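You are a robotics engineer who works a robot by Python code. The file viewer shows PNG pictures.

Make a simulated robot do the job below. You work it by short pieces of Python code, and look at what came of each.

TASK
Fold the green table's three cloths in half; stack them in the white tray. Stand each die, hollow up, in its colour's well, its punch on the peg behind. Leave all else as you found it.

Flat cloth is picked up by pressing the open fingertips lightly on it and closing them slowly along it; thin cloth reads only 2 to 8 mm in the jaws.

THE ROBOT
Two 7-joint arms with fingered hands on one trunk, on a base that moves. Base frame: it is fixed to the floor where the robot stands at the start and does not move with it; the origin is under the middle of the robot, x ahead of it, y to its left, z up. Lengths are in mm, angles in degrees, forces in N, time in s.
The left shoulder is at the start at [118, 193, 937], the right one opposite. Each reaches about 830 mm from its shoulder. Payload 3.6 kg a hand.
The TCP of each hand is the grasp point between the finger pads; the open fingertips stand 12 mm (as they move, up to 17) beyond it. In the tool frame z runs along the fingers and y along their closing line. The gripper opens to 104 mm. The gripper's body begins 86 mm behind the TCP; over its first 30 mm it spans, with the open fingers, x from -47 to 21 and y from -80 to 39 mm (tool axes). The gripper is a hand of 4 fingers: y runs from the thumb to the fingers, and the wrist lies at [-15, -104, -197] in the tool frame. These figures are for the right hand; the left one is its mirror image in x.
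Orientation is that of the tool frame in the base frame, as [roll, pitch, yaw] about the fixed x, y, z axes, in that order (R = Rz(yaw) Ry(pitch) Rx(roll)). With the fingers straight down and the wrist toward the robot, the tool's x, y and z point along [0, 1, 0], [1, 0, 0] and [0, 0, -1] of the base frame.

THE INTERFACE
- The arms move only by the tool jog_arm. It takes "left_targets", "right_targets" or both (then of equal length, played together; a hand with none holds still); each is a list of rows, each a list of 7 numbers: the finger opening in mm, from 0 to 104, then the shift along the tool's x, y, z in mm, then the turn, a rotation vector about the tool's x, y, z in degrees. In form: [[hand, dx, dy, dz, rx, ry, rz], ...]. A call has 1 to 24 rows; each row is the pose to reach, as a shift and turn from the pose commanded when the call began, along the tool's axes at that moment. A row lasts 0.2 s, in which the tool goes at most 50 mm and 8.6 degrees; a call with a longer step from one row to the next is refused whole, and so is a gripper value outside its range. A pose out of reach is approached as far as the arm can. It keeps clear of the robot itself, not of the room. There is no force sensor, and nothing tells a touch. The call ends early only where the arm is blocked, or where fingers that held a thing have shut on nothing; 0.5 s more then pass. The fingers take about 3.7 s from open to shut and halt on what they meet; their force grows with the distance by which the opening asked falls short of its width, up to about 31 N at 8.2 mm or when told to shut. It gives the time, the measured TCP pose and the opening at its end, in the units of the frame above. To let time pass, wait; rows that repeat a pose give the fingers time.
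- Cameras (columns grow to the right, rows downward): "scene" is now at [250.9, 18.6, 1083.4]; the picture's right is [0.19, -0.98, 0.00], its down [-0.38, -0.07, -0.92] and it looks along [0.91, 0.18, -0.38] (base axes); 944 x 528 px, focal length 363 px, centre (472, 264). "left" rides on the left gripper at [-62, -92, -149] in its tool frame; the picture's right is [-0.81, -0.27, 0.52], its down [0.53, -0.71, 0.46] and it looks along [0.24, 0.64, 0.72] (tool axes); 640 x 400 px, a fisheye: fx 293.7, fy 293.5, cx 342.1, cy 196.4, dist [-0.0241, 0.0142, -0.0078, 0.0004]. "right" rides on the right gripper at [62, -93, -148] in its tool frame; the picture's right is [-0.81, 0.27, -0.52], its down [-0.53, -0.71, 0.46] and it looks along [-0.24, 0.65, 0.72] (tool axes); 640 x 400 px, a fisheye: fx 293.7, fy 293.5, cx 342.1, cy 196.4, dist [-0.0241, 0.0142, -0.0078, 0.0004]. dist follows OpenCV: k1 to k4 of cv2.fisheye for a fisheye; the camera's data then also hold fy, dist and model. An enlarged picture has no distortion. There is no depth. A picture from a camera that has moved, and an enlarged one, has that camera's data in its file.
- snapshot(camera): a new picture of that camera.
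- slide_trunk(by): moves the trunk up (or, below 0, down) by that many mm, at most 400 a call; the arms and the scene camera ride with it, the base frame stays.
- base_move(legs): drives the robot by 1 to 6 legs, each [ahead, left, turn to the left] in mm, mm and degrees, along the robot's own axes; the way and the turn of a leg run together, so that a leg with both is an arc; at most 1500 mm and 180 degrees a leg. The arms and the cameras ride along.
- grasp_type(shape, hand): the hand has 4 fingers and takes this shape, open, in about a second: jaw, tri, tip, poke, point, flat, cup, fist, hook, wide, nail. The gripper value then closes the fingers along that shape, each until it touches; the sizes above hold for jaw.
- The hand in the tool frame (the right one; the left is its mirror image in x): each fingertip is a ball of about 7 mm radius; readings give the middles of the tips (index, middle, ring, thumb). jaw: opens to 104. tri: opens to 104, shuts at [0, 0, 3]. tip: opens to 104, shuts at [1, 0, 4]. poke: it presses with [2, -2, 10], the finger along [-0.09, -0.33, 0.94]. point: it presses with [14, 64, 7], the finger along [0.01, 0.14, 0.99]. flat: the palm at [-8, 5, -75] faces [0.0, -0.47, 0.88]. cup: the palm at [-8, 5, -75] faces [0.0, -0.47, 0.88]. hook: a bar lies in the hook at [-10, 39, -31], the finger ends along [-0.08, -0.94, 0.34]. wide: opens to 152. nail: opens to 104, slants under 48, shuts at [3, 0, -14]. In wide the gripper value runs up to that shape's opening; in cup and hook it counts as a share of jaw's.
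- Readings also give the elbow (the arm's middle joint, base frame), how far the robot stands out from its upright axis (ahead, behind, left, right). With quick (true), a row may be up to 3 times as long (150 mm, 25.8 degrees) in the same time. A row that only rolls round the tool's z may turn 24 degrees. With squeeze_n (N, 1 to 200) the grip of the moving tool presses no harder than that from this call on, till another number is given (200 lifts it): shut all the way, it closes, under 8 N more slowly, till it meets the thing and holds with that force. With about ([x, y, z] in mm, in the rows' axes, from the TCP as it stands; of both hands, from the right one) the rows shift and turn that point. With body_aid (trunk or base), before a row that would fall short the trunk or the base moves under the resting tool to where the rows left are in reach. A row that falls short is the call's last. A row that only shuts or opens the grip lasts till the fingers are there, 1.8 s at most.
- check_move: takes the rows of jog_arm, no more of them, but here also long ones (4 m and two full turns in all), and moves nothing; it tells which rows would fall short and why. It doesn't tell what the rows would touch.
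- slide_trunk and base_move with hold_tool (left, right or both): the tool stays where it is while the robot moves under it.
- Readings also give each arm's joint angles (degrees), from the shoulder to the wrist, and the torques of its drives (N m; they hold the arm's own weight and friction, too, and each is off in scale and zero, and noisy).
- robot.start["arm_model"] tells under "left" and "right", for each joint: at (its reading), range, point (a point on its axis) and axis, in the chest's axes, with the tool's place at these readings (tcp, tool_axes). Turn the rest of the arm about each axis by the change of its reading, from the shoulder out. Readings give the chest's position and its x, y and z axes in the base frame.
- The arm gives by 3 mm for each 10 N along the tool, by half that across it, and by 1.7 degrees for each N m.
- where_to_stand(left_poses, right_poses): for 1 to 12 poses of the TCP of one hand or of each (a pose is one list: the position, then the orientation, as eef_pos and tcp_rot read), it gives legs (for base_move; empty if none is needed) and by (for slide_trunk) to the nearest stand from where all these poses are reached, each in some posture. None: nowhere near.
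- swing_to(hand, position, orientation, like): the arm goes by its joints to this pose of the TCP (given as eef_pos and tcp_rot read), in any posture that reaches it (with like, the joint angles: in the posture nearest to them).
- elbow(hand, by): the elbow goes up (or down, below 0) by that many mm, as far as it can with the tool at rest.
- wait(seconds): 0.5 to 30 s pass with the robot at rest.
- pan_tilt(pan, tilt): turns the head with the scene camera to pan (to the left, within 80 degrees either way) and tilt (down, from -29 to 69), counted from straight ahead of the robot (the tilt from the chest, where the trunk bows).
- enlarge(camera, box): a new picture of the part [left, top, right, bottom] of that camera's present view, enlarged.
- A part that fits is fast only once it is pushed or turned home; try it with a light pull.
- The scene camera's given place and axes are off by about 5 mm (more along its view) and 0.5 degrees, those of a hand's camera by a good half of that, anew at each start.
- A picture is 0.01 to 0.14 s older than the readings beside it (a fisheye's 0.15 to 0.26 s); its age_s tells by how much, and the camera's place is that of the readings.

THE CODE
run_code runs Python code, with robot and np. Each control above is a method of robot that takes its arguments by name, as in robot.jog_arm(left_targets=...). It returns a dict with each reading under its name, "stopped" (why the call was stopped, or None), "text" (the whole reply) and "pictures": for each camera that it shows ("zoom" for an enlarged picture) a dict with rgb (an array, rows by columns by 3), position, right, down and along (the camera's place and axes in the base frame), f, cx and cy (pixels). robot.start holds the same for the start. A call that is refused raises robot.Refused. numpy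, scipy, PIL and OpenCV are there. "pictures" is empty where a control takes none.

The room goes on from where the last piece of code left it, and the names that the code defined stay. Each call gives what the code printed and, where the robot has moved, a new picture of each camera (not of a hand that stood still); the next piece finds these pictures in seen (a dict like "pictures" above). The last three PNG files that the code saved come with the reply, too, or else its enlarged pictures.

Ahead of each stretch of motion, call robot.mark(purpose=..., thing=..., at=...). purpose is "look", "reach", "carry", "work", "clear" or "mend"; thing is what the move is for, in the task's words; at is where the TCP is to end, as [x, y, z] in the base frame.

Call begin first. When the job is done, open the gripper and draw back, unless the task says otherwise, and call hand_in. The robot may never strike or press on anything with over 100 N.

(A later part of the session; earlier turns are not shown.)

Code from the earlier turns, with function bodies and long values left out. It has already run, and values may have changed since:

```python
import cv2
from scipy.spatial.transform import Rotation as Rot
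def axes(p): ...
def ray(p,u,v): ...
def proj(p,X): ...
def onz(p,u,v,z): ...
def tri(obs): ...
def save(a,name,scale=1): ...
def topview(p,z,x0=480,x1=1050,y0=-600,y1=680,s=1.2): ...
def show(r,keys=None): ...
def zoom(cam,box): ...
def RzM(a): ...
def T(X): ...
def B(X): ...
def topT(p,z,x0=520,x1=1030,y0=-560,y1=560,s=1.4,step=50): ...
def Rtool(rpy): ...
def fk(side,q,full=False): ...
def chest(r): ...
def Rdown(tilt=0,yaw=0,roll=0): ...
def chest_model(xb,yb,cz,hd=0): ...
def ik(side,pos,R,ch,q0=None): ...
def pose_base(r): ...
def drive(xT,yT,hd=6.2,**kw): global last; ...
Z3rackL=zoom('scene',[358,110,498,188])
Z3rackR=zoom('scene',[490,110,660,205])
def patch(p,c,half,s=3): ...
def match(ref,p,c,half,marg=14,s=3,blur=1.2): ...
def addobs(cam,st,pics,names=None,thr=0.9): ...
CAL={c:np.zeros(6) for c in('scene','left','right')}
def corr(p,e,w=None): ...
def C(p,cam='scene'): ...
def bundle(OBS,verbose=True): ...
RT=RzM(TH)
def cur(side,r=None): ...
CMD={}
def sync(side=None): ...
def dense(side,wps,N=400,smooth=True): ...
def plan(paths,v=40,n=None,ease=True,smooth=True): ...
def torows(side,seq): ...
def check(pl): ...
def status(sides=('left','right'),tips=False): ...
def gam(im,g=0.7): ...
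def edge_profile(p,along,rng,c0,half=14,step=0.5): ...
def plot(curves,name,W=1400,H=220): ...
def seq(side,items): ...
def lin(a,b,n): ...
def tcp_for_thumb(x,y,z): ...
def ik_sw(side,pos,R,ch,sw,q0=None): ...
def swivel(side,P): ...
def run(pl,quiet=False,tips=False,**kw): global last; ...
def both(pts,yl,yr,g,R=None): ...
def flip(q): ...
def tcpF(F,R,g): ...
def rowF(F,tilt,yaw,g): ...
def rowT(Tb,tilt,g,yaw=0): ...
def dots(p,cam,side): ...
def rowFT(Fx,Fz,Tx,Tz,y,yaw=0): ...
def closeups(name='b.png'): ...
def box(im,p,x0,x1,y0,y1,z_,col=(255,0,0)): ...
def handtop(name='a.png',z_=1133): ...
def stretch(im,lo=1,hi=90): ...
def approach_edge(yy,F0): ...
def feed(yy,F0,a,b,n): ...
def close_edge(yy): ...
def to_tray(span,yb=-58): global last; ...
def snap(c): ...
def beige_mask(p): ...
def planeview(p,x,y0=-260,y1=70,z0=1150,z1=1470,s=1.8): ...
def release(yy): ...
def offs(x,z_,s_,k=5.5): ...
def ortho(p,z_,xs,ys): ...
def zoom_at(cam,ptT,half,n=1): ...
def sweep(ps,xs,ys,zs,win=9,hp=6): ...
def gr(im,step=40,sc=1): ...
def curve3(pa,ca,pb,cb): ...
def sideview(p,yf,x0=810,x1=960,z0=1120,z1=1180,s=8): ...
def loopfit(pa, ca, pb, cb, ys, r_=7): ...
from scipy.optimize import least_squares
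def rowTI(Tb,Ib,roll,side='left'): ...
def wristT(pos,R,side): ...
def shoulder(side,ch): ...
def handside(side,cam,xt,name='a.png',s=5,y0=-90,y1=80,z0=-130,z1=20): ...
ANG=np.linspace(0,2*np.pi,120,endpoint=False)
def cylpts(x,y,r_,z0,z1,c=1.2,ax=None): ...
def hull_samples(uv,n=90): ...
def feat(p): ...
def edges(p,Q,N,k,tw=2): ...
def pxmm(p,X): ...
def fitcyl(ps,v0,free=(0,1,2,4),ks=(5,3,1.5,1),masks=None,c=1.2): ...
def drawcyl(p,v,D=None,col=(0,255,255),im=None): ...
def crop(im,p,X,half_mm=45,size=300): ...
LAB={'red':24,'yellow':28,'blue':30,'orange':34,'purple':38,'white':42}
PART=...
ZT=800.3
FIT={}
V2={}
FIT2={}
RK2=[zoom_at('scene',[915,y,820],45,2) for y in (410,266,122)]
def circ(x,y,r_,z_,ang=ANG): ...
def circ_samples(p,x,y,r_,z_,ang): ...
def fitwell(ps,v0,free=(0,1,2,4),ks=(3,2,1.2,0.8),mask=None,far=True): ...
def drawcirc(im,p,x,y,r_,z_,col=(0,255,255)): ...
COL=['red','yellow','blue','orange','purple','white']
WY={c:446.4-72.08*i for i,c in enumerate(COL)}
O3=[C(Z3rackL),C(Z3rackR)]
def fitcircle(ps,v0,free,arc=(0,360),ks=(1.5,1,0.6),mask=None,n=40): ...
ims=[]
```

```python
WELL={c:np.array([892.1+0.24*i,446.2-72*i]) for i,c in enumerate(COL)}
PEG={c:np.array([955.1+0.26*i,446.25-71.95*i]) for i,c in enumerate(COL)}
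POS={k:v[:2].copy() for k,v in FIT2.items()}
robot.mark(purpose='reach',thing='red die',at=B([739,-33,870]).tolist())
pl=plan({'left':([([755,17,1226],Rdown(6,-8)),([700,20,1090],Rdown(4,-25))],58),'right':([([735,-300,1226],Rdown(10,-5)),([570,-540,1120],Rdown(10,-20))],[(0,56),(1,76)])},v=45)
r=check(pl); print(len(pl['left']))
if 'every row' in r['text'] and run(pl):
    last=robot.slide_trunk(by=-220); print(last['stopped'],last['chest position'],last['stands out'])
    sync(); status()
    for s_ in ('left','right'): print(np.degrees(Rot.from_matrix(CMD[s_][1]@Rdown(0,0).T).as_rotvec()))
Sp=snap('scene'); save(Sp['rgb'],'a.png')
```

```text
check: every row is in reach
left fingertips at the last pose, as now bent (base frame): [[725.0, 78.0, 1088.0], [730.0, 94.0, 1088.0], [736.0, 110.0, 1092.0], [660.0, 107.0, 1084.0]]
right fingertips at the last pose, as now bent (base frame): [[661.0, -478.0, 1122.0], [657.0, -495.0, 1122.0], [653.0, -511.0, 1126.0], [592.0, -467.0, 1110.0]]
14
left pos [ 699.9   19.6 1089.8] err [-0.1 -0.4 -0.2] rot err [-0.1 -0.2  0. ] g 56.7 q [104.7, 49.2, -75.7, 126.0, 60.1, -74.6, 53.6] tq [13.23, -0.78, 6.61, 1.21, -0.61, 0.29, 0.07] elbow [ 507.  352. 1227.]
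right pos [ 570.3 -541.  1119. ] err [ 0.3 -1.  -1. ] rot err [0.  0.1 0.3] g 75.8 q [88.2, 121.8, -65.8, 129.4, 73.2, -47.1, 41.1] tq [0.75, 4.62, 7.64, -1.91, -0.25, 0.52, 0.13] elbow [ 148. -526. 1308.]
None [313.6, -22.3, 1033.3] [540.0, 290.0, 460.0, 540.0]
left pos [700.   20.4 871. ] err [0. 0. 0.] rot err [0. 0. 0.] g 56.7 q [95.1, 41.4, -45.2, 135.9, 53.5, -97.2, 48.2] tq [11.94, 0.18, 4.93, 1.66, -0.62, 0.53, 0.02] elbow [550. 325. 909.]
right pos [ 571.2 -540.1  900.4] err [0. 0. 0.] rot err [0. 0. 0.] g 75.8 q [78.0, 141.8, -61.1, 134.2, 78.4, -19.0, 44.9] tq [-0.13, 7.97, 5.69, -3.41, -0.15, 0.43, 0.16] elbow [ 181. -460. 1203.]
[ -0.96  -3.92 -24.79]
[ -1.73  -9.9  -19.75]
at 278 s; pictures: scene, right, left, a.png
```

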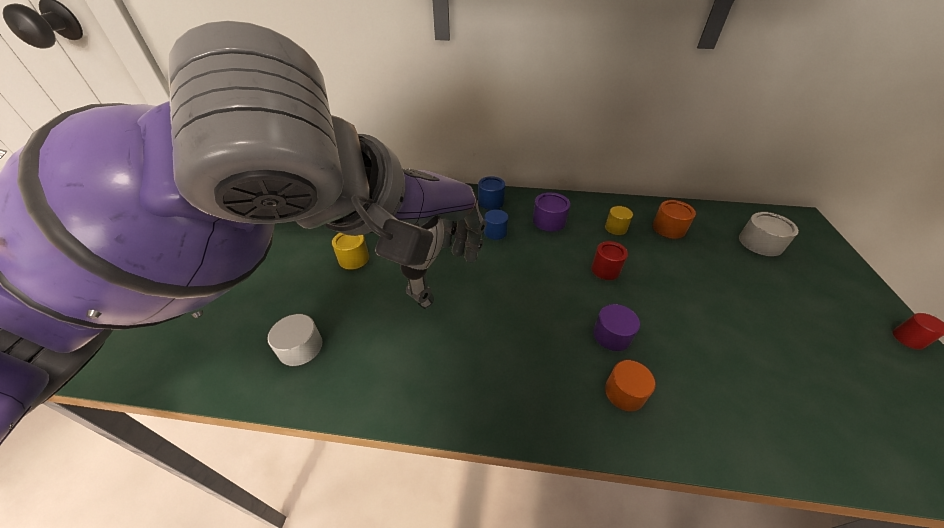

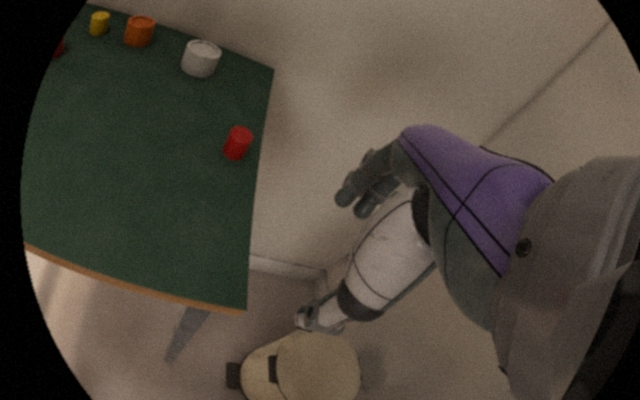

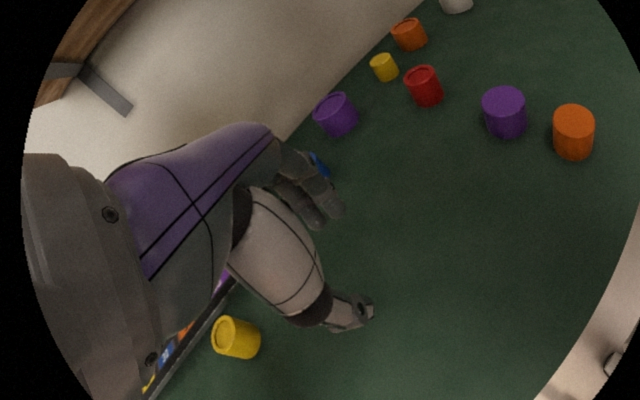

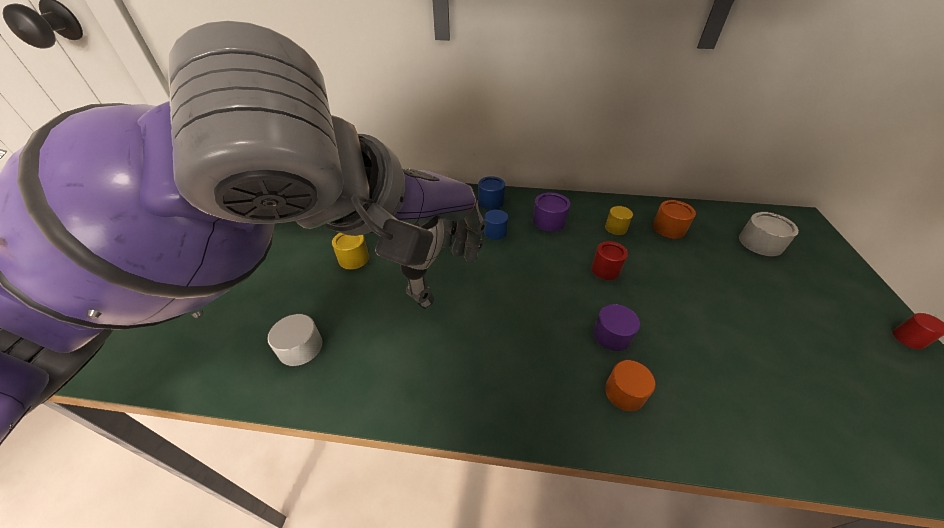

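```python
robot.mark(purpose='reach',thing='red die',at=B([739,-33,871]).tolist())
last=robot.elbow(hand='left',by=110); print(last['stopped'],T(last['left_elbow']))
drive(270,-110,hd=5.5); sync(); status(); print(last['stands out'],T(last['chest position']))
CMD['left'][2]=58.; CMD['right'][2]=76.
ims=[];FIT3={}
Lp=C(snap('left'),'left'); Sp=C(snap('scene'))
for k in [('die','red'),('punch','purple'),('punch','orange'),('punch','yellow'),('die','orange'),('die','purple')]:
    s_=str(k)
    for cam in ('scene','left'):
        p=zoom_at(cam,[*POS[k],815],45 if cam=='scene' else 40,1)
        v,e,D=fitcyl([p],FIT2[k],ks=(6,4,2),free=(0,1)); v,e,D=fitcyl([p],v,ks=(1.5,1),free=(0,1,2,4))
        s_+=f'  {cam} d{(v[:2]-POS[k]).round(1)} dia{2*v[2]:.1f} h{v[4]-v[3]:.1f} e{e:.2f}'; ims.append(crop(drawcyl(p,v,D[0]),p,[v[0],v[1],817]))
    print(s_)
save(np.vstack([np.hstack(ims[i:i+4]) for i in range(0,len(ims),4)]),'a.png')
```

```text
None [ 543.43  363.44 1015.  ]
base [ 268.54 -106.73] 5.9 None
left pos [738.  -31.8 870.1] err [0. 0. 0.] rot err [0. 0. 0.] g 56.7 q [123.1, 52.2, -77.1, 135.9, 60.3, -77.4, 60.8] tq [11.88, -1.22, 6.15, 0.73, -0.61, 0.29, 0.05] elbow [ 580.  312. 1014.]
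right pos [ 609.8 -592.3  899.4] err [0. 0. 0.] rot err [0. 0. 0.] g 75.8 q [78.1, 141.7, -61.3, 134.2, 78.1, -19.1, 45.0] tq [0.12, 7.92, 5.83, -3.25, -0.04, 0.58, 0.08] elbow [ 220. -514. 1203.]
[540.0, 290.0, 490.0, 540.0] [ 347.57 -108.87 1033.5 ]
('die', 'red')  scene d[-0.8 -0.2] dia36.0 h35.5 e0.03  left d[-0.   0.4] dia35.8 h35.3 e0.02
('punch', 'purple')  scene d[-0.7 -0.2] dia40.9 h30.2 e0.02  left d[1.1 0.6] dia40.6 h30.1 e0.02
('punch', 'orange')  scene d[-0.6 -0.1] dia37.0 h30.4 e0.02  left d[1.7 0.8] dia36.7 h30.3 e0.04
('punch', 'yellow')  scene d[-1.2 -0.1] dia31.1 h30.6 e0.03  left d[-1.3  1.1] dia30.8 h30.2 e0.04
('die', 'orange')  scene d[-0.9 -0. ] dia46.2 h35.7 e0.04  left d[-0.7  1.1] dia45.9 h35.1 e0.03
('die', 'purple')  scene d[-0.7 -0.3] dia50.0 h35.6 e0.03  left d[-0.9 -0.3] dia49.4 h35.4 e0.03
at 281 s; pictures: scene, right, left, a.png
```

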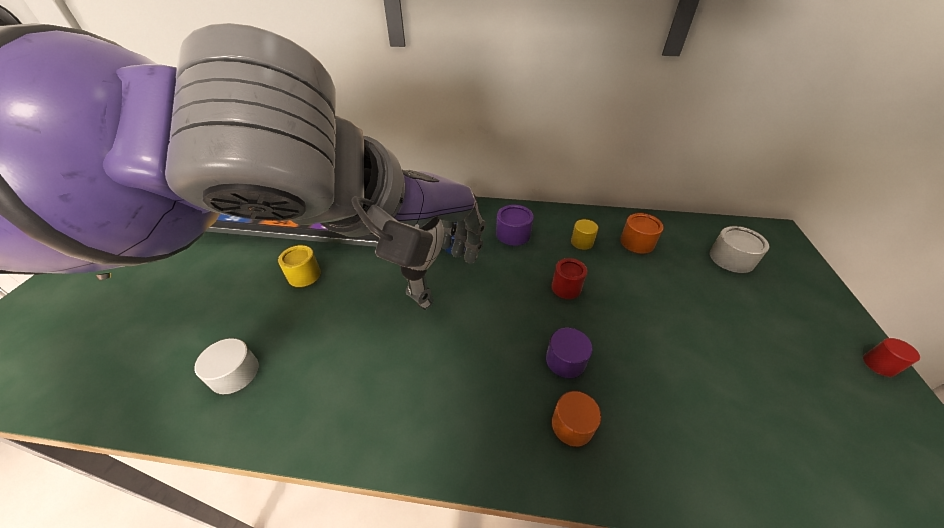

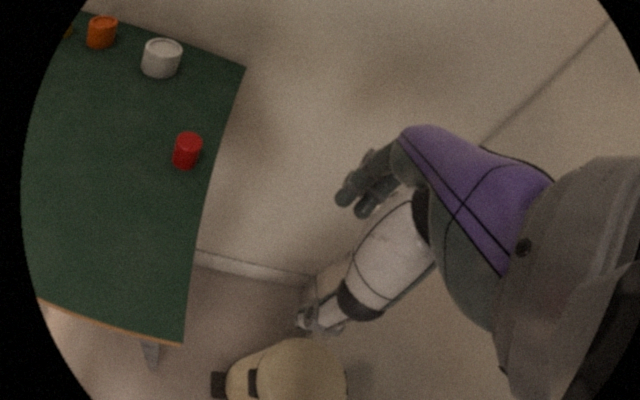

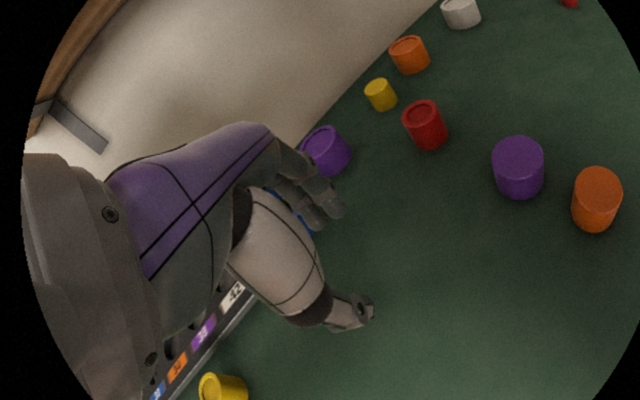

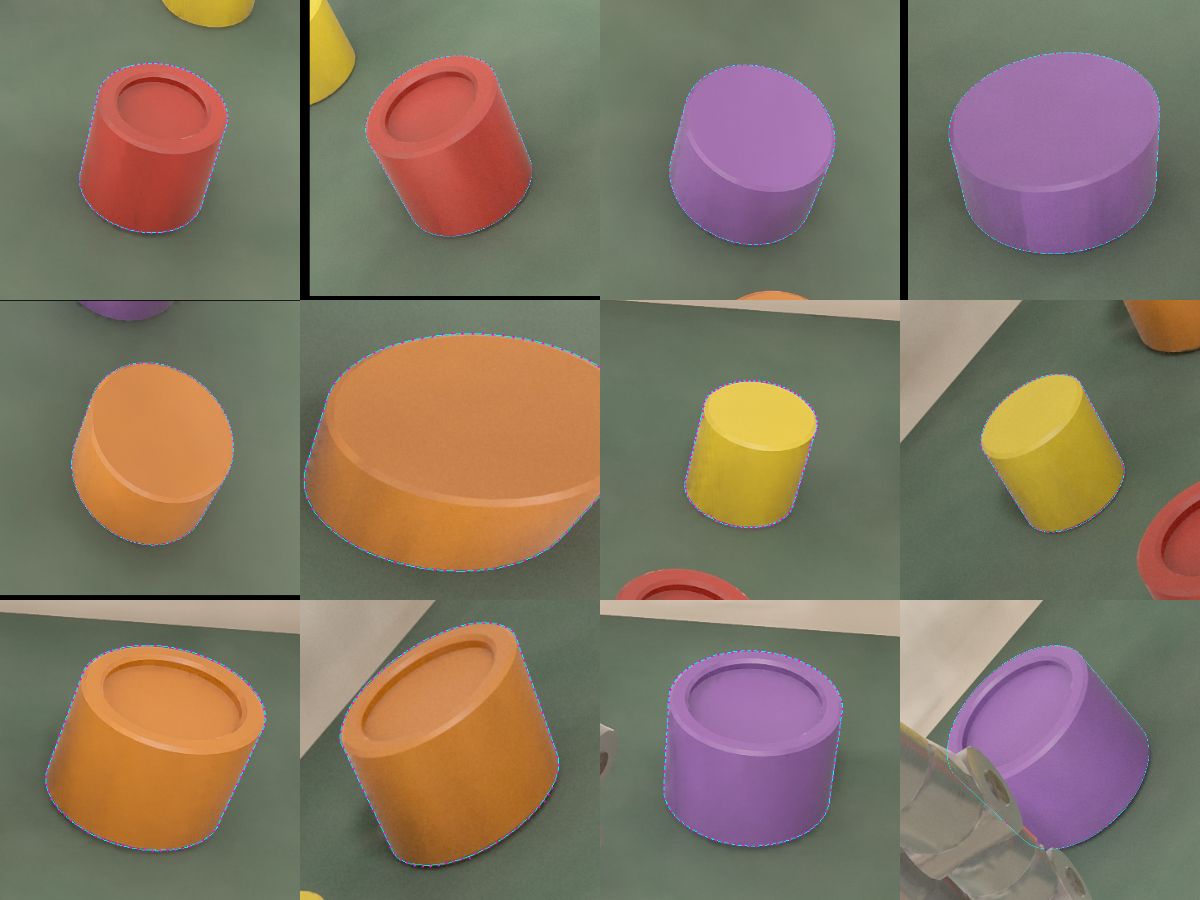

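```python
def dims(k): return (LAB[k[1]]/2+(6 if k[0]=='die' else 1.5), 35.7 if k[0]=='die' else 30.3)
def raw_zoom(cam,ptT,half):
    p=C(snap(cam),cam); u,v=proj(p,B(np.array([ptT],float)))[0]; H,W_=p['rgb'].shape[:2]
    u=np.clip(u,half,W_-half); v=np.clip(v,half,H-half); return zoom(cam,[u-half,v-half,u+half,v+half])
vis=[('die','red'),('punch','purple'),('punch','orange'),('punch','yellow'),('die','orange'),('die','purple'),('die','white'),('punch','red'),('punch','white'),('die','yellow')]
POS3={}
for k in vis:
    p=zoom_at('scene',[*POS[k],815],45,1); r0,h0=dims(k)
    v,e,D=fitcyl([p],[*POS[k],r0,ZT,ZT+h0],ks=(4,2,1),free=(0,1)); POS3[k]=v[:2]; print(k,(v[:2]-POS[k]).round(1),round(e,2))
OB=[]
for k in [('die','red'),('punch','purple'),('punch','orange'),('punch','yellow'),('die','orange'),('die','purple'),('die','yellow')]:
    raw=raw_zoom('left',[*POS[k],815],42); p=C(raw,'left'); r0,h0=dims(k)
    v,e,D=fitcyl([p],[*POS[k],r0,ZT,ZT+h0],ks=(5,3),free=(0,1)); v,e,D=fitcyl([p],v,ks=(1.5,1)); print(k,v.round(1),round(e,2))
    OB.append((raw,k,D[0][1],D[0][2],D[0][3]))
def fcal(x):
    o=[]
    for raw,k,E_,N,sc in OB:
        p=corr(raw,x); r0,h0=dims(k); P=B(cylpts(*POS3[k],r0,ZT,ZT+h0))
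        o.append(((E_*N).sum(1)-(proj(p,P)@N.T).max(0))/sc)
    return np.concatenate(o)
s=least_squares(fcal,CAL['left'],loss='cauchy',f_scale=0.3); print(CAL['left'],'->',s.x,np.median(abs(fcal(CAL['left']))),np.median(abs(s.fun)))
```

```text
('die', 'red') [-0.9 -0.2] 0.04
('punch', 'purple') [-0.7 -0.2] 0.06
('punch', 'orange') [-0.6 -0.2] 0.04
('punch', 'yellow') [-0.8 -0.2] 0.11
('die', 'orange') [-0.9 -0. ] 0.08
('die', 'purple') [-0.8 -0.3] 0.04
('die', 'white') [-1.   0.3] 0.11
('punch', 'red') [-0.9  1. ] 0.13
('punch', 'white') [-0.4 -1.1] 0.07
('die', 'yellow') [-0.8 -0.7] 0.12
('die', 'red') [ 797.6 -165.8   17.9  800.3  835.5] 0.02
('punch', 'purple') [ 696.6 -160.2   20.3  800.3  830.4] 0.03
('punch', 'orange') [ 630.6 -162.9   18.4  800.3  830.6] 0.05
('punch', 'yellow') [ 887.1 -191.2   15.4  800.3  830.5] 0.03
('die', 'orange') [ 897.2 -267.5   23.   800.3  835.5] 0.04
('die', 'purple') [892.4 -95.8  24.7 800.3 835.7] 0.02
('die', 'yellow') [775.  163.1  20.  800.3 835.8] 0.07
[ 2.23  0.98  6.89 -0.13  0.02 -0.03] -> [ 2.55  1.57  4.11 -0.08  0.03 -0.13] 1.0174902921659645 0.10898762842165817
at 281 s; pictures: 728_zoom.png, 730_zoom.png, 732_zoom.png
```

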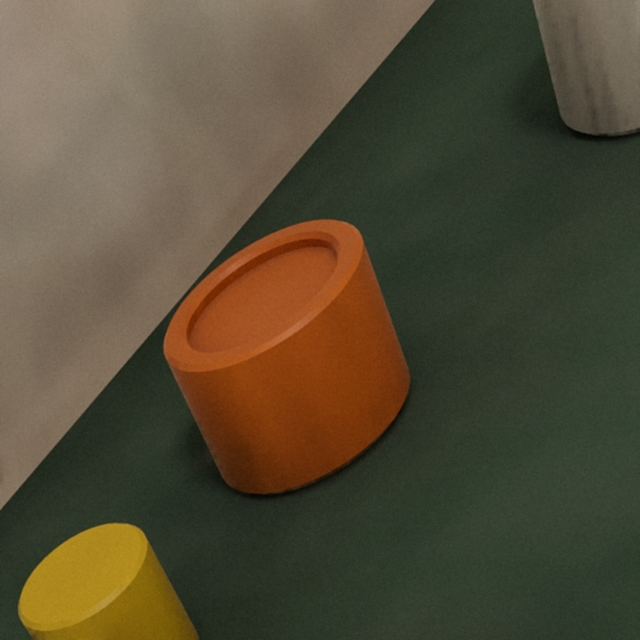

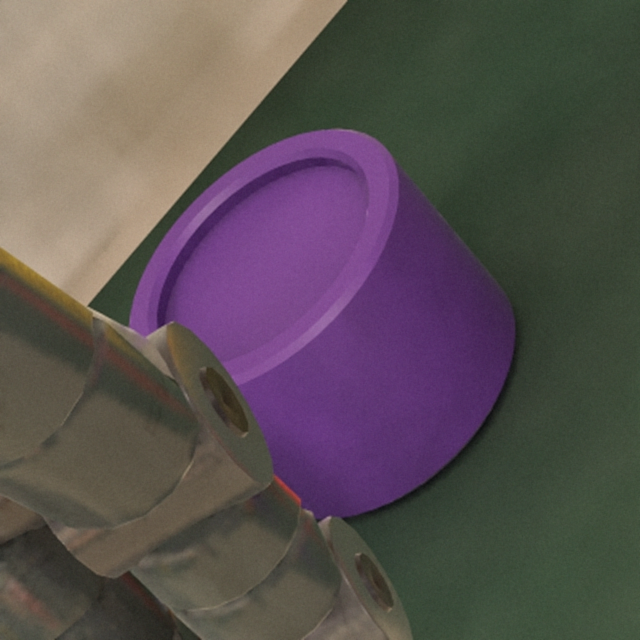

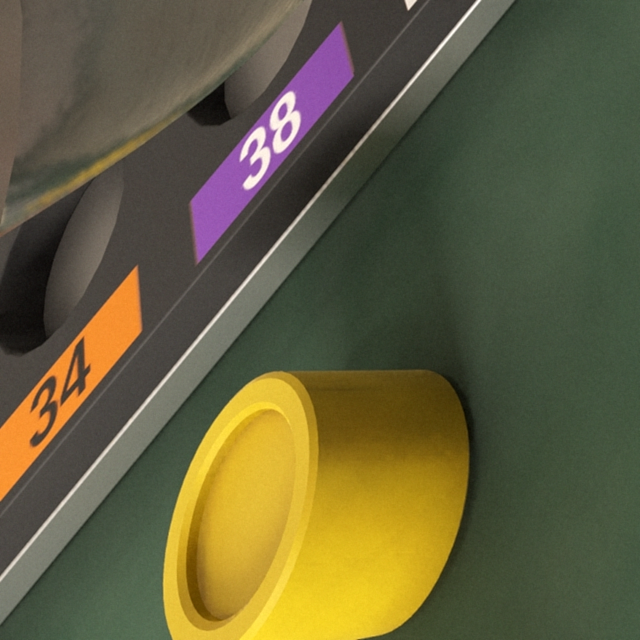

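```python
CAL['left']=s.x.copy()
for k in POS: POS[k]=POS3[k].copy() if k in POS3 else POS[k]+[-0.8,-0.2]
for c in COL: WELL[c]=WELL[c]+[-0.8,-0.3]; PEG[c]=PEG[c]+[-0.8,-0.3]
ZF=810.0; ZP=821.2
BOT={k:ZT for k in POS}; HELD={'left':None,'right':None}
def dbox(P,lo,hi):
    d=np.maximum(np.array(lo)-P,P-np.array(hi)); return np.linalg.norm(np.maximum(d,0),axis=1)+np.minimum(d.max(1),0)
def dcyl(P,xy,r_,z0,z1):
    d=np.stack([np.hypot(*(P[:,:2]-xy).T)-r_,np.maximum(z0-P[:,2],P[:,2]-z1)],1); return np.linalg.norm(np.maximum(d,0),axis=1)+np.minimum(d.max(1),0)
def handsph(side,g):
    m=1 if side=='right' else -1; y=g/2+7.5; o=[]
    for x,z_,ex in((6,3.6,0),(-11,4,4),(-28,0,0)):
        o+=[(x,y,z_,7),(x,y+7-0.04*(y-20)*2,z_-14,10),(x,27.5+0.5*y+ex,z_-38,11)]
    o+=[(10,30,-75,13),(-12,32,-75,13),(-34,30,-75,13),(0,-y,2.8,7.5)]
    ty=-(y+(44-y)*0.42 if y<44 else y); o+=[(0,ty*0.8-0.2*y,-14,11),(0,-(44+max(0,y-36)*0.45),-45,13),(-2,-45,-75,22),(-13,-50,-125,42),(62,-93,-148,24)]
    o=np.array(o,float); o[:,0]*=m; return o
def chest_now(): return T(last['chest position']),RT.T@np.array(last['chest axes']).T
def clear(side,q,skip=(),held=None,sw=80,verbose=True,g_hold=None):
    ch=chest_now(); sh=shoulder(side,ch); res={}
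    def upd(n,d,i):
        if n not in res or d<res[n][0]: res[n]=(d,i)
    reach=0
    for i,(p,R,g) in enumerate(q):
        H=handsph(side,g if g_hold is None else max(g,g_hold)); P=p+H[:,:3]@R.T; rr=H[:,3]
        w=wristT(p,R,side); a=w-sh; L_=np.linalg.norm(a); a/=L_; reach=max(reach,L_)
        t=(313.4**2-289.5**2+L_**2)/(2*L_); h=np.sqrt(max(313.4**2-t*t,0)); d=np.array([0,0,-1.]); d-=a*(a@d); d/=np.linalg.norm(d); o=np.cross(a,d)*(1 if side=='left' else -1)
        el=sh+a*t+h*(d*np.cos(np.radians(sw))+o*np.sin(np.radians(sw)))
        P=np.vstack([P,w,w+0.2*(el-w),w+0.42*(el-w),el]); rr=np.r_[rr,48,50,66,65]
        if held is not None:
            k,c_=held; r0,h0=dims(k); c0=p+R@c_[0]; Ra=R@c_[1]
            u=np.stack([np.cos(ANG[::6]),np.sin(ANG[::6]),0*ANG[::6]],1)
            Ph=np.vstack([u*r0,u*r0*0.5,u*r0+[0,0,h0]])@Ra.T+c0; P=np.vstack([P,Ph]); rr=np.r_[rr,np.zeros(len(Ph))]
        upd('shelf',(dbox(P,[787,-314,1110.8],[1004,125.5,1165])-rr).min(),i); upd('wall',(1004-P[:,0]-rr).min(),i)
        upd('plate',(dbox(P,[840,45,800],[930,487,ZP])-rr).min(),i); upd('base',(dbox(P,[840,45,800],[985,487,ZF])-rr).min(),i)
        for c in COL: upd('peg',(dcyl(P,PEG[c],7,ZF,824.4)-rr).min(),i)
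        for k in POS:
            if k in skip or (held is not None and k==held[0]): continue
            r0,h0=dims(k); upd(k[1]+' '+k[0],(dcyl(P,POS[k],r0,BOT[k],BOT[k]+h0)-rr).min(),i)
    if verbose: print('clear:',', '.join(f'{n} {d:.0f}@{i}' for n,(d,i) in sorted(res.items(),key=lambda x:x[1][0])[:7]),'| reach',round(reach),'rows',len(q))
    return res
def Rg(k,yaw,side='left'):
    return Rdown(1.5,yaw,0) if k[0]=='die' else Rdown(2,yaw,-3 if side=='left' else 3)
def grasp_pose(k,yaw,side='left'):
    R=Rg(k,yaw,side); hz=26 if k[0]=='die' else 22
    return np.r_[POS[k],ZT+hz]-R@np.array([1.5 if side=='left' else -1.5,0.3,3.4]),R
k=('die','red'); gp,Rk=grasp_pose(k,-20); g0=2*dims(k)[0]+20
pl=plan({'left':([(gp+[-22,45,46],Rk),(gp+[0,0,28],Rk),(gp,Rk)],g0)},v=32)
clear('left',pl['left']); print(np.array([p_[0] for p_ in pl['left']]).round()); r=check(pl)
```

```text
clear: red die 10@6, yellow punch 30@7, purple punch 35@7, purple die 43@7, shelf 60@5, blue punch 62@0, orange die 71@7 | reach 390 rows 8
[[ 741.  -42.  872.]
 [ 749.  -62.  874.]
 [ 760.  -90.  875.]
 [ 772. -118.  876.]
 [ 787. -150.  871.]
 [ 796. -168.  856.]
 [ 796. -168.  838.]
 [ 796. -168.  830.]]
check: every row is in reach
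left fingertips at the last pose, as now bent (base frame): [[843.0, -95.0, 827.0], [847.0, -78.0, 827.0], [852.0, -62.0, 831.0], [774.0, -72.0, 826.0]]
at 281 s; pictures: scene
```

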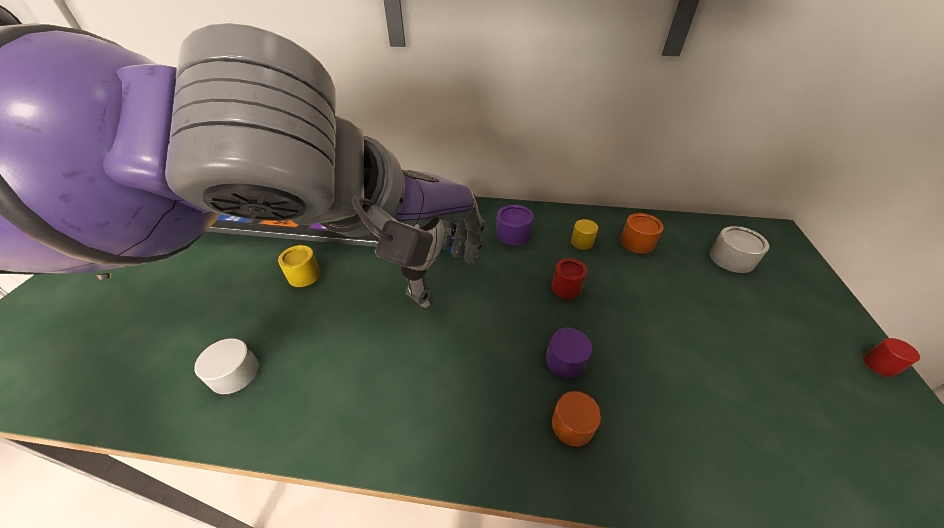

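```python
def pick_rows(k,yaw,wps,side='left',v=38,extra=20,up=30):
    gp,Rk=grasp_pose(k,yaw,side); g0=min(2*dims(k)[0]+extra,104)
    pl=plan({side:(list(wps)+[(gp+[0,0,up],Rk)],[(0,CMD[side][2]),(0.2,CMD[side][2]),(0.9,g0),(1,g0)])},v=v)
    q=pl[side]+[(gp+[0,0,up*f],Rk,g0) for f in (0.6,0.25,0.05,0)]+[(gp,Rk,0)]
    return q,gp
def inhand(k,side='left',name='a.png',free=(0,1)):
    p0,R=cur(side); r0,h0=dims(k); hz=26 if k[0]=='die' else 22
    if HELD[side] is None: c0=np.r_[POS[k],ZT]
    else: c0=p0+R@HELD[side][1][0]
    p=zoom_at(side,c0+[0,0,12],75,2)
    m=handmask(p,side)
    v,e,D=fitcyl([p],[c0[0],c0[1],r0,c0[2],c0[2]+h0,0,0],ks=(4,2.5,1.2),free=(0,1),masks=[m])
    return p,v,e,D
def handmask(p,side):
    p0,R=cur(side); t=np.array(last[side+'_fingertips']); mm=1 if side=='right' else -1
    S_=[]
    for i,tp in enumerate(t):
        if i<3: S_+=[(*tp,9),(tp[0],tp[1]+4,tp[2]-8,11),(tp[0],tp[1]+7,tp[2]-16,12),(tp[0],tp[1]+10,tp[2]-28,12)]
        else:
            for f in np.linspace(0,1,6): S_.append((tp[0],tp[1]+(min(-44,tp[1]-6)-tp[1])*f,tp[2]+(-45-tp[2])*f,10+4*min(1,2.5*f)))
    S_+=[(-2*mm,-45,-62,23),(-2*mm,-45,-80,25)]
    S_=np.array(S_); P=p0+S_[:,:3]@R.T; uv=proj(p,B(P)); rr=np.array([S_[i,3]*pxmm(p,P[i]) for i in range(len(P))])*1.08
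    def m(Q,N=None): return (np.linalg.norm(Q[:,None,:]-uv[None],axis=2)>rr[None]).all(1)
    return m
k=('die','red')
q,gp=pick_rows(k,-20,[([772,-118,874],Rg(k,-21))],v=34)
clear('left',q,g_hold=36)
robot.mark(purpose='reach',thing='red die',at=B(gp).tolist())
if 'every row' in check({'left':q})['text']: run({'left':q},tips=True,squeeze_n=18)
p,v,e,D=inhand(k); print(v.round(2),e,'moved',(v[:2]-POS[k]).round(1))
save(drawcyl(p,v,D[0]),'a.png')
```

```text
clear: red die 0@11, yellow punch 30@10, purple punch 35@10, purple die 43@10, shelf 57@6, blue punch 61@0, orange die 71@10 | reach 390 rows 12
check: every row is in reach
left fingertips at the last pose, as now bent (base frame): [[843.0, -95.0, 827.0], [847.0, -78.0, 827.0], [852.0, -62.0, 831.0], [774.0, -72.0, 826.0]]
left pos [ 796.1 -167.6  830. ] err [0.2 0.1 0.3] rot err [-0.1  0.1  0.2] g 26.6 q [121.2, 21.7, -83.4, 110.9, 50.8, -82.1, 69.9] tq [15.55, -1.41, 6.94, 1.54, -0.52, 0.2, 0.02] elbow [665. 170. 996.]
   tips [[-5.9, 20.3, 4.4], [11.0, 19.5, 3.7], [28.1, 13.4, -0.3], [0.4, -24.1, 2.0]]
[ 793.81 -164.9    18.    800.3   836.      0.      0.  ] 0.04273144231480895 moved [-2.9  1.5]
at 285 s; pictures: scene, left, a.png
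```

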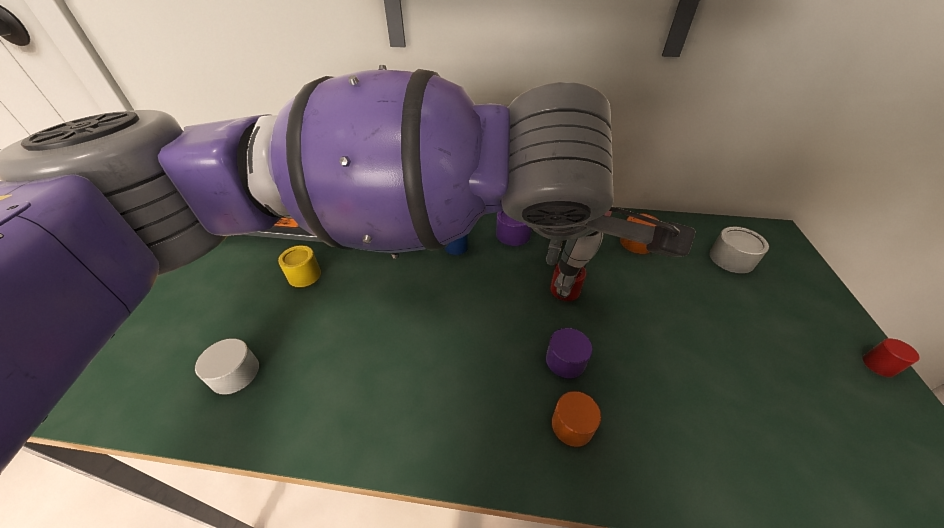

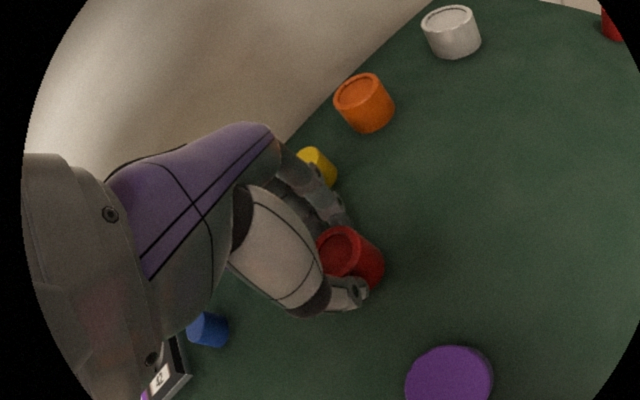

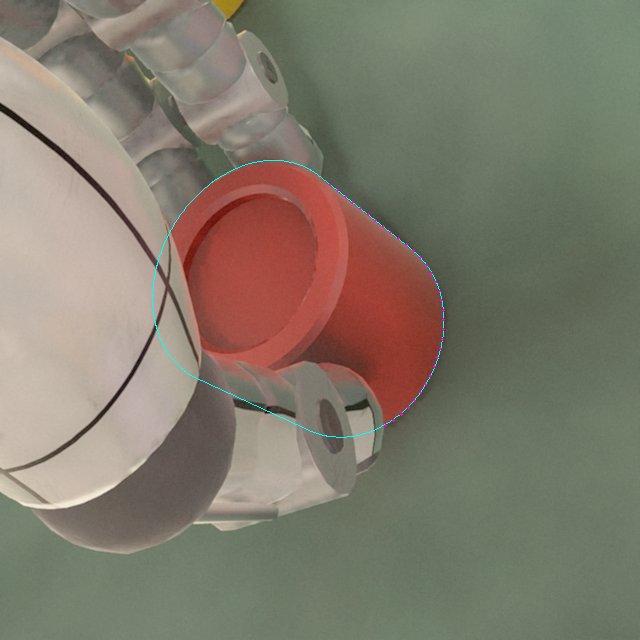

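```python
def handmask(p,side):
    p0,R=cur(side); tp=np.array(last[side+'_fingertips'])[3]; mm=1 if side=='right' else -1
    S_=[(tp[0],tp[1]+(min(-44,tp[1]-6)-tp[1])*f,tp[2]+(-45-tp[2])*f,10+4*min(1,2.5*f)) for f in np.linspace(0,1,7)]+[(-2*mm,-43,-62,23),(-2*mm,-40,-80,26)]
    S_=np.array(S_); P=p0+S_[:,:3]@R.T; uv=proj(p,B(P)); rr=np.array([S_[i,3]*pxmm(p,P[i]) for i in range(len(P))])*1.05
    def m(Q,N=None): return (np.linalg.norm(Q[:,None,:]-uv[None],axis=2)>rr[None]).all(1)
    return m
def sethold(k,v,side='left'):
    p0,R=cur(side); Ra=Rot.from_rotvec(np.radians([v[5],v[6],0])).as_matrix()
    HELD[side]=(k,(R.T@(np.array([v[0],v[1],v[3]])-p0),R.T@Ra)); print('in hand',HELD[side][1][0].round(1))
def tcp_for(xyz,R,side='left'): return np.array(xyz,float)-R@HELD[side][1][0]
def measure(k,side='left',name='a.png'):
    """part in hand and its seat, in one picture of the hand camera"""
    p0,R=cur(side); r0,h0=dims(k); c0=p0+R@HELD[side][1][0]; c=k[1]
    p=zoom_at(side,c0+[0,0,4],85,3); m=handmask(p,side)
    v,e,D=fitcyl([p],[c0[0],c0[1],r0,c0[2],c0[2]+h0,0,0],ks=(2.5,1.2),free=(0,1),masks=[m])
    v2,e2,D=fitcyl([p],v,ks=(1.2,0.8),free=(0,1,3,4,5,6),masks=[m])
    v3,e3,D=fitcyl([p],v,ks=(1.2,0.8),free=(0,1,5,6),masks=[m])
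    print('part',v[[0,1,3]].round(2),round(e,2),'slip',(v[:2]-c0[:2]).round(2),'| tilt-free',v3[[0,1,5,6]].round(2),round(e3,2),'| all-free',v2[[0,1,3,4,5,6]].round(1),round(e2,2))
    im=drawcyl(p,v3,D[0])
    H=cv2.convexHull(proj(p,B(cylpts(*v3[:5],ax=v3[5:]))).astype(np.float32))
    def m2(Q): return m(Q)&np.array([cv2.pointPolygonTest(H,(float(a_),float(b_)),True)<-5 for a_,b_ in Q])
    if k[0]=='die':
        w,e,D=fitwell([p],[*WELL[c],r0+0.88,ZP,ZF],free=(0,1),ks=(2.5,1.5,0.8),mask=m2,far=False); drawcirc(im,p,*w[:4],col=(0,255,0))
        for e_ in D[0][1]: cv2.circle(im,tuple(np.round(e_).astype(int).tolist()),1,(255,0,255),-1)
        print('well',w[:2].round(2),round(e,2),'n',len(D[0][1]),'vs map',(w[:2]-WELL[c]).round(2))
    else:
        w,e=fitcircle([p],[*PEG[c],7.0,ZF],(0,1),arc=(-85,85),ks=(2.5,1.5,0.8),mask=m2); drawcirc(im,p,*w,col=(0,255,0)); drawcirc(im,p,w[0],w[1],4.5,824.35,col=(0,255,0))
        print('peg',w[:2].round(2),round(e,2),'vs map',(w[:2]-PEG[c]).round(2))
    save(np.hstack([im,gam(p['rgb'],0.6)]),name); print('to go',(w[:2]-v3[:2]).round(2))
    return v3,w,p
def carry_rows(k,wps,yaw,side='left',v=45,hover=None):
    R=Rg(k,yaw,side); c=k[1]
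    tgt=np.r_[WELL[c],ZP+12] if k[0]=='die' else np.r_[PEG[c],824.4+10]
    if hover is not None: tgt=tgt+hover
    tp=tcp_for(tgt,R,side); c0=CMD[side]
    pl=plan({side:(list(wps)+[(tp,R)],0)},v=v)
    return pl[side],tp
sethold(k,v)
c0=CMD['left'][0]
q,tp=carry_rows(k,[(c0+[0,3,30],Rg(k,-20)),([797,-95,878],Rg(k,-15)),([808,150,884],Rg(k,3)),([862,385,878],Rg(k,17))],20)
clear('left',q,held=HELD['left'],g_hold=30)
robot.mark(purpose='carry',thing='red die',at=B(tp-[0,0,23]).tolist())
if 'every row' in check({'left':q})['text']: run({'left':q},tips=True)
v,w,p=measure(k)
```

```text
in hand [ 1.8 -3.7 29.6]
clear: plate 12@18, yellow die 18@9, base 23@18, blue punch 32@5, peg 39@18, yellow punch 45@0, purple punch 47@0 | reach 542 rows 19
check: every row is in reach
left fingertips at the last pose, as now bent (base frame): [[862.0, 543.0, 859.0], [853.0, 558.0, 859.0], [840.0, 570.0, 863.0], [819.0, 529.0, 859.0]]
left pos [894.8 445.6 862.2] err [ 0.1  0.3 -0.7] rot err [-0.   0.1  0.1] g 25.8 q [121.5, 68.8, -74.2, 63.2, 73.3, -61.6, 15.9] tq [12.83, 0.55, 6.11, 2.12, -0.24, 0.71, 0.07] elbow [ 506.  363. 1016.]
   tips [[-4.8, 20.6, 4.0], [11.0, 19.5, 3.7], [28.1, 13.4, -0.3], [0.4, -24.1, 2.0]]
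part [891.38 446.46 832.5 ] 0.14 slip [0.07 0.24] | tilt-free [891.64 446.89   2.03  -1.29] 0.11 | all-free [889.4 444.4 837.3 870.5  -0.9   1.1] 0.06
well [893.01 446.46] 0.07 n 34 vs map [1.71 0.56]
to go [ 1.37 -0.42]
at 290 s; pictures: scene, left, a.png
```

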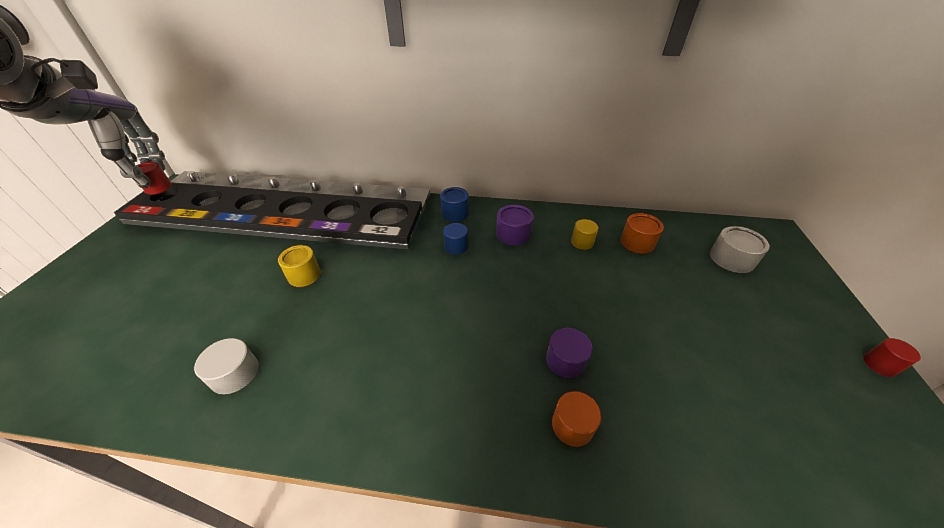

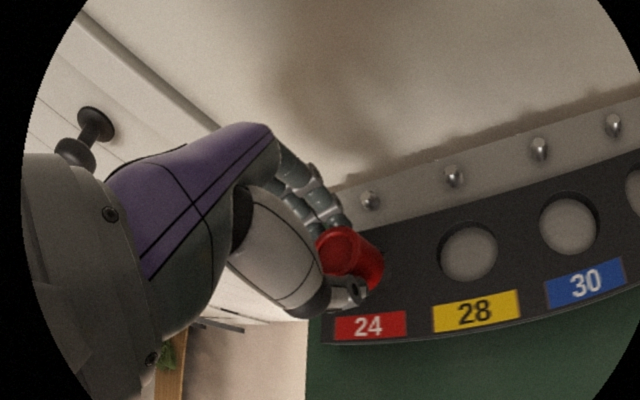

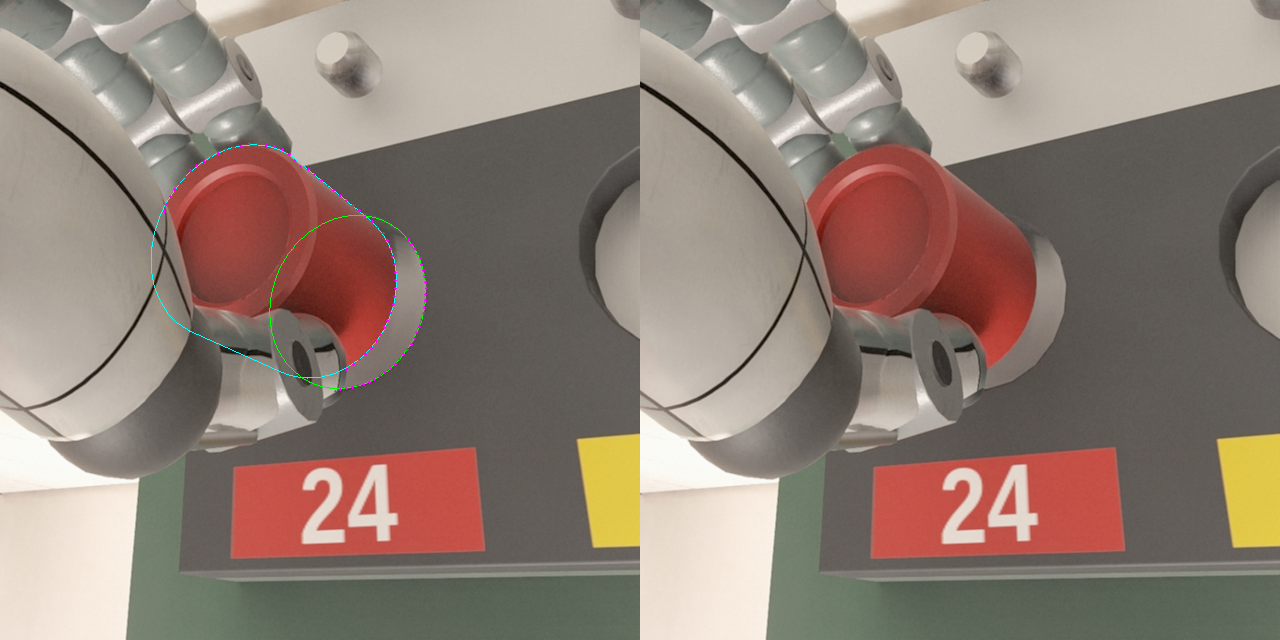

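```python
ps_=zoom_at('scene',[891,446,835],30,3); ms=handmask(ps_,'left'); r0,h0=dims(k)
vs,e,D=fitcyl([ps_],v,ks=(2.5,1.2,0.8),free=(0,1),masks=[ms]); print('scene only xy',vs.round(2),e)
ws,e,_=fitwell([ps_],[*WELL['red'],r0+0.88,ZP,ZF],free=(0,1),ks=(2,1,0.8),far=False); print('scene well',ws[:2].round(2),e)
def fitpose(ps,v0,masks,h0,ks=(1.5,1.0,0.8)):
    v=np.array(v0,float)
    for kk in ks:
        _,_,D=fitcyl(ps,v,ks=(kk,),free=(0,),masks=masks)
        def f(x):
            P=B(cylpts(x[0],x[1],v[2],x[2],x[2]+h0,ax=x[3:5]))
            return np.concatenate([((E_*N).sum(1)-(proj(p,P)@N.T).max(0))/sc for p,E_,N,sc in D])
        s=least_squares(f,v[[0,1,3,5,6]],loss='cauchy',f_scale=0.15); v[[0,1,3,5,6]]=s.x; v[4]=v[3]+h0
    return v,np.median(abs(s.fun)),D
vb,e,D=fitpose([p,ps_],v,[handmask(p,'left'),ms],h0); print('both',vb.round(2),e)
vb1,e,_=fitpose([p],v,[handmask(p,'left')],h0); print('hand only',vb1.round(2),e)
im=drawcyl(ps_,vb,D[1]); drawcirc(im,ps_,*ws[:4],col=(0,255,0)); save(im,'a.png')
# rack seen by the hand camera: neighbour wells and peg
pw=zoom_at('left',[900,375,820],70,2)
w2,e,_=fitwell([pw],[*WELL['yellow'],20.88,ZP,ZF],free=(0,1)); print('yellow well',(w2[:2]-WELL['yellow']).round(2),e)
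w2,e,_=fitwell([pw],w2,free=(0,1,2,4)); print('  r,zf free',w2.round(2),e)
w3,e=fitcircle([p],[*PEG['red'],7.0,ZF],(0,1),arc=(-85,85),ks=(2.5,1.5,0.8)); print('peg',(w3[:2]-PEG['red']).round(2),e)
```

```text
scene only xy [891.91 447.65  18.   832.5  868.2    2.03  -1.29] 0.21105977640052664
scene well [891.82 445.64] 0.04624186039136112
both [891.38 446.62  18.   832.48 868.18   0.57  -0.08] 0.13277504956243696
hand only [891.67 446.98  18.   832.4  868.1    2.31  -1.12] 0.09842826345409908
yellow well [2.39 0.72] 0.07900301820728947
  r,zf free [893.9  374.62  20.88 821.2  810.19] 0.07921543664809098
peg [1.65 1.1 ] 0.07188023531290563
at 290 s; pictures: a.png
```

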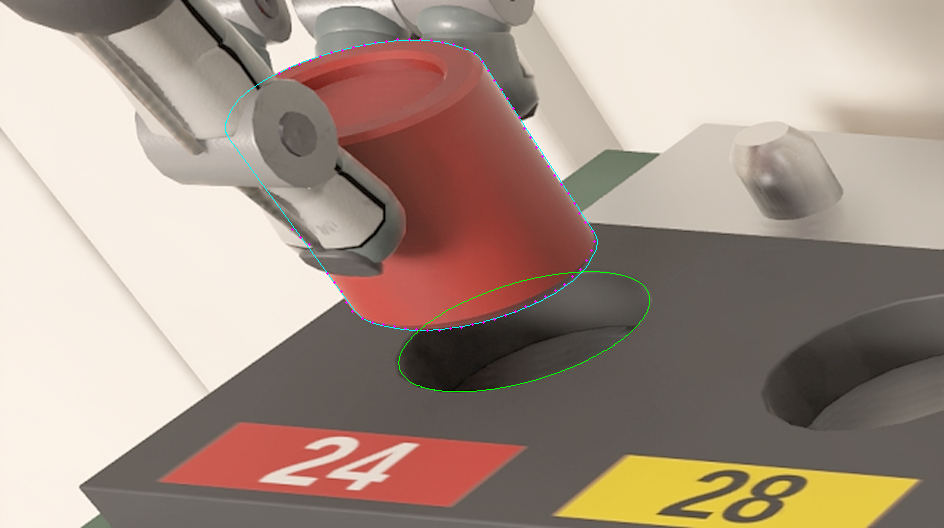

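```python
def lower(d,drop,side='left',top=None):
    c0=CMD[side]; d=np.r_[d,0]
    zs=[2,5,9,13,17,drop-2.5,drop-0.7,drop]
    return [(c0[0]+d*(0.7 if i==0 else 1)-[0,0,z_],c0[1],0) for i,z_ in enumerate(zs)]
def seatcheck(k,side='left',name='a.png'):
    p0,R=cur(side); r0,h0=dims(k); c0=p0+R@HELD[side][1][0]
    p=zoom_at(side,c0+[0,0,10],75,1); ps_=zoom_at('scene',c0+[0,0,12],32,1)
    save(np.hstack([gam(p['rgb'],0.6),np.pad(gam(ps_['rgb'],0.6),((0,112),(0,0),(0,0)))]),name); print('bottom at',c0.round(1))
    return p,ps_
robot.mark(purpose='carry',thing='red die',at=B(CMD['left'][0]+[1.8,0.5,-23.3]).tolist())
run({'left':lower([1.8,0.5],23.3)},tips=True)
_=seatcheck(k)
```

```text
left pos [896.3 445.5 839.5] err [-0.2 -0.2 -0.1] rot err [0.1 0.  0.2] g 26.1 q [118.5, 68.8, -74.4, 63.2, 73.3, -58.5, 16.8] tq [13.09, 0.75, 6.12, 1.59, -0.44, 0.51, 0.02] elbow [ 506.  363. 1009.]
   tips [[-5.0, 18.7, 3.6], [11.0, 19.5, 3.7], [28.1, 13.4, -0.3], [0.4, -24.1, 2.0]]
bottom at [892.8 446.2 809.8]
at 292 s; pictures: scene, left, a.png
```

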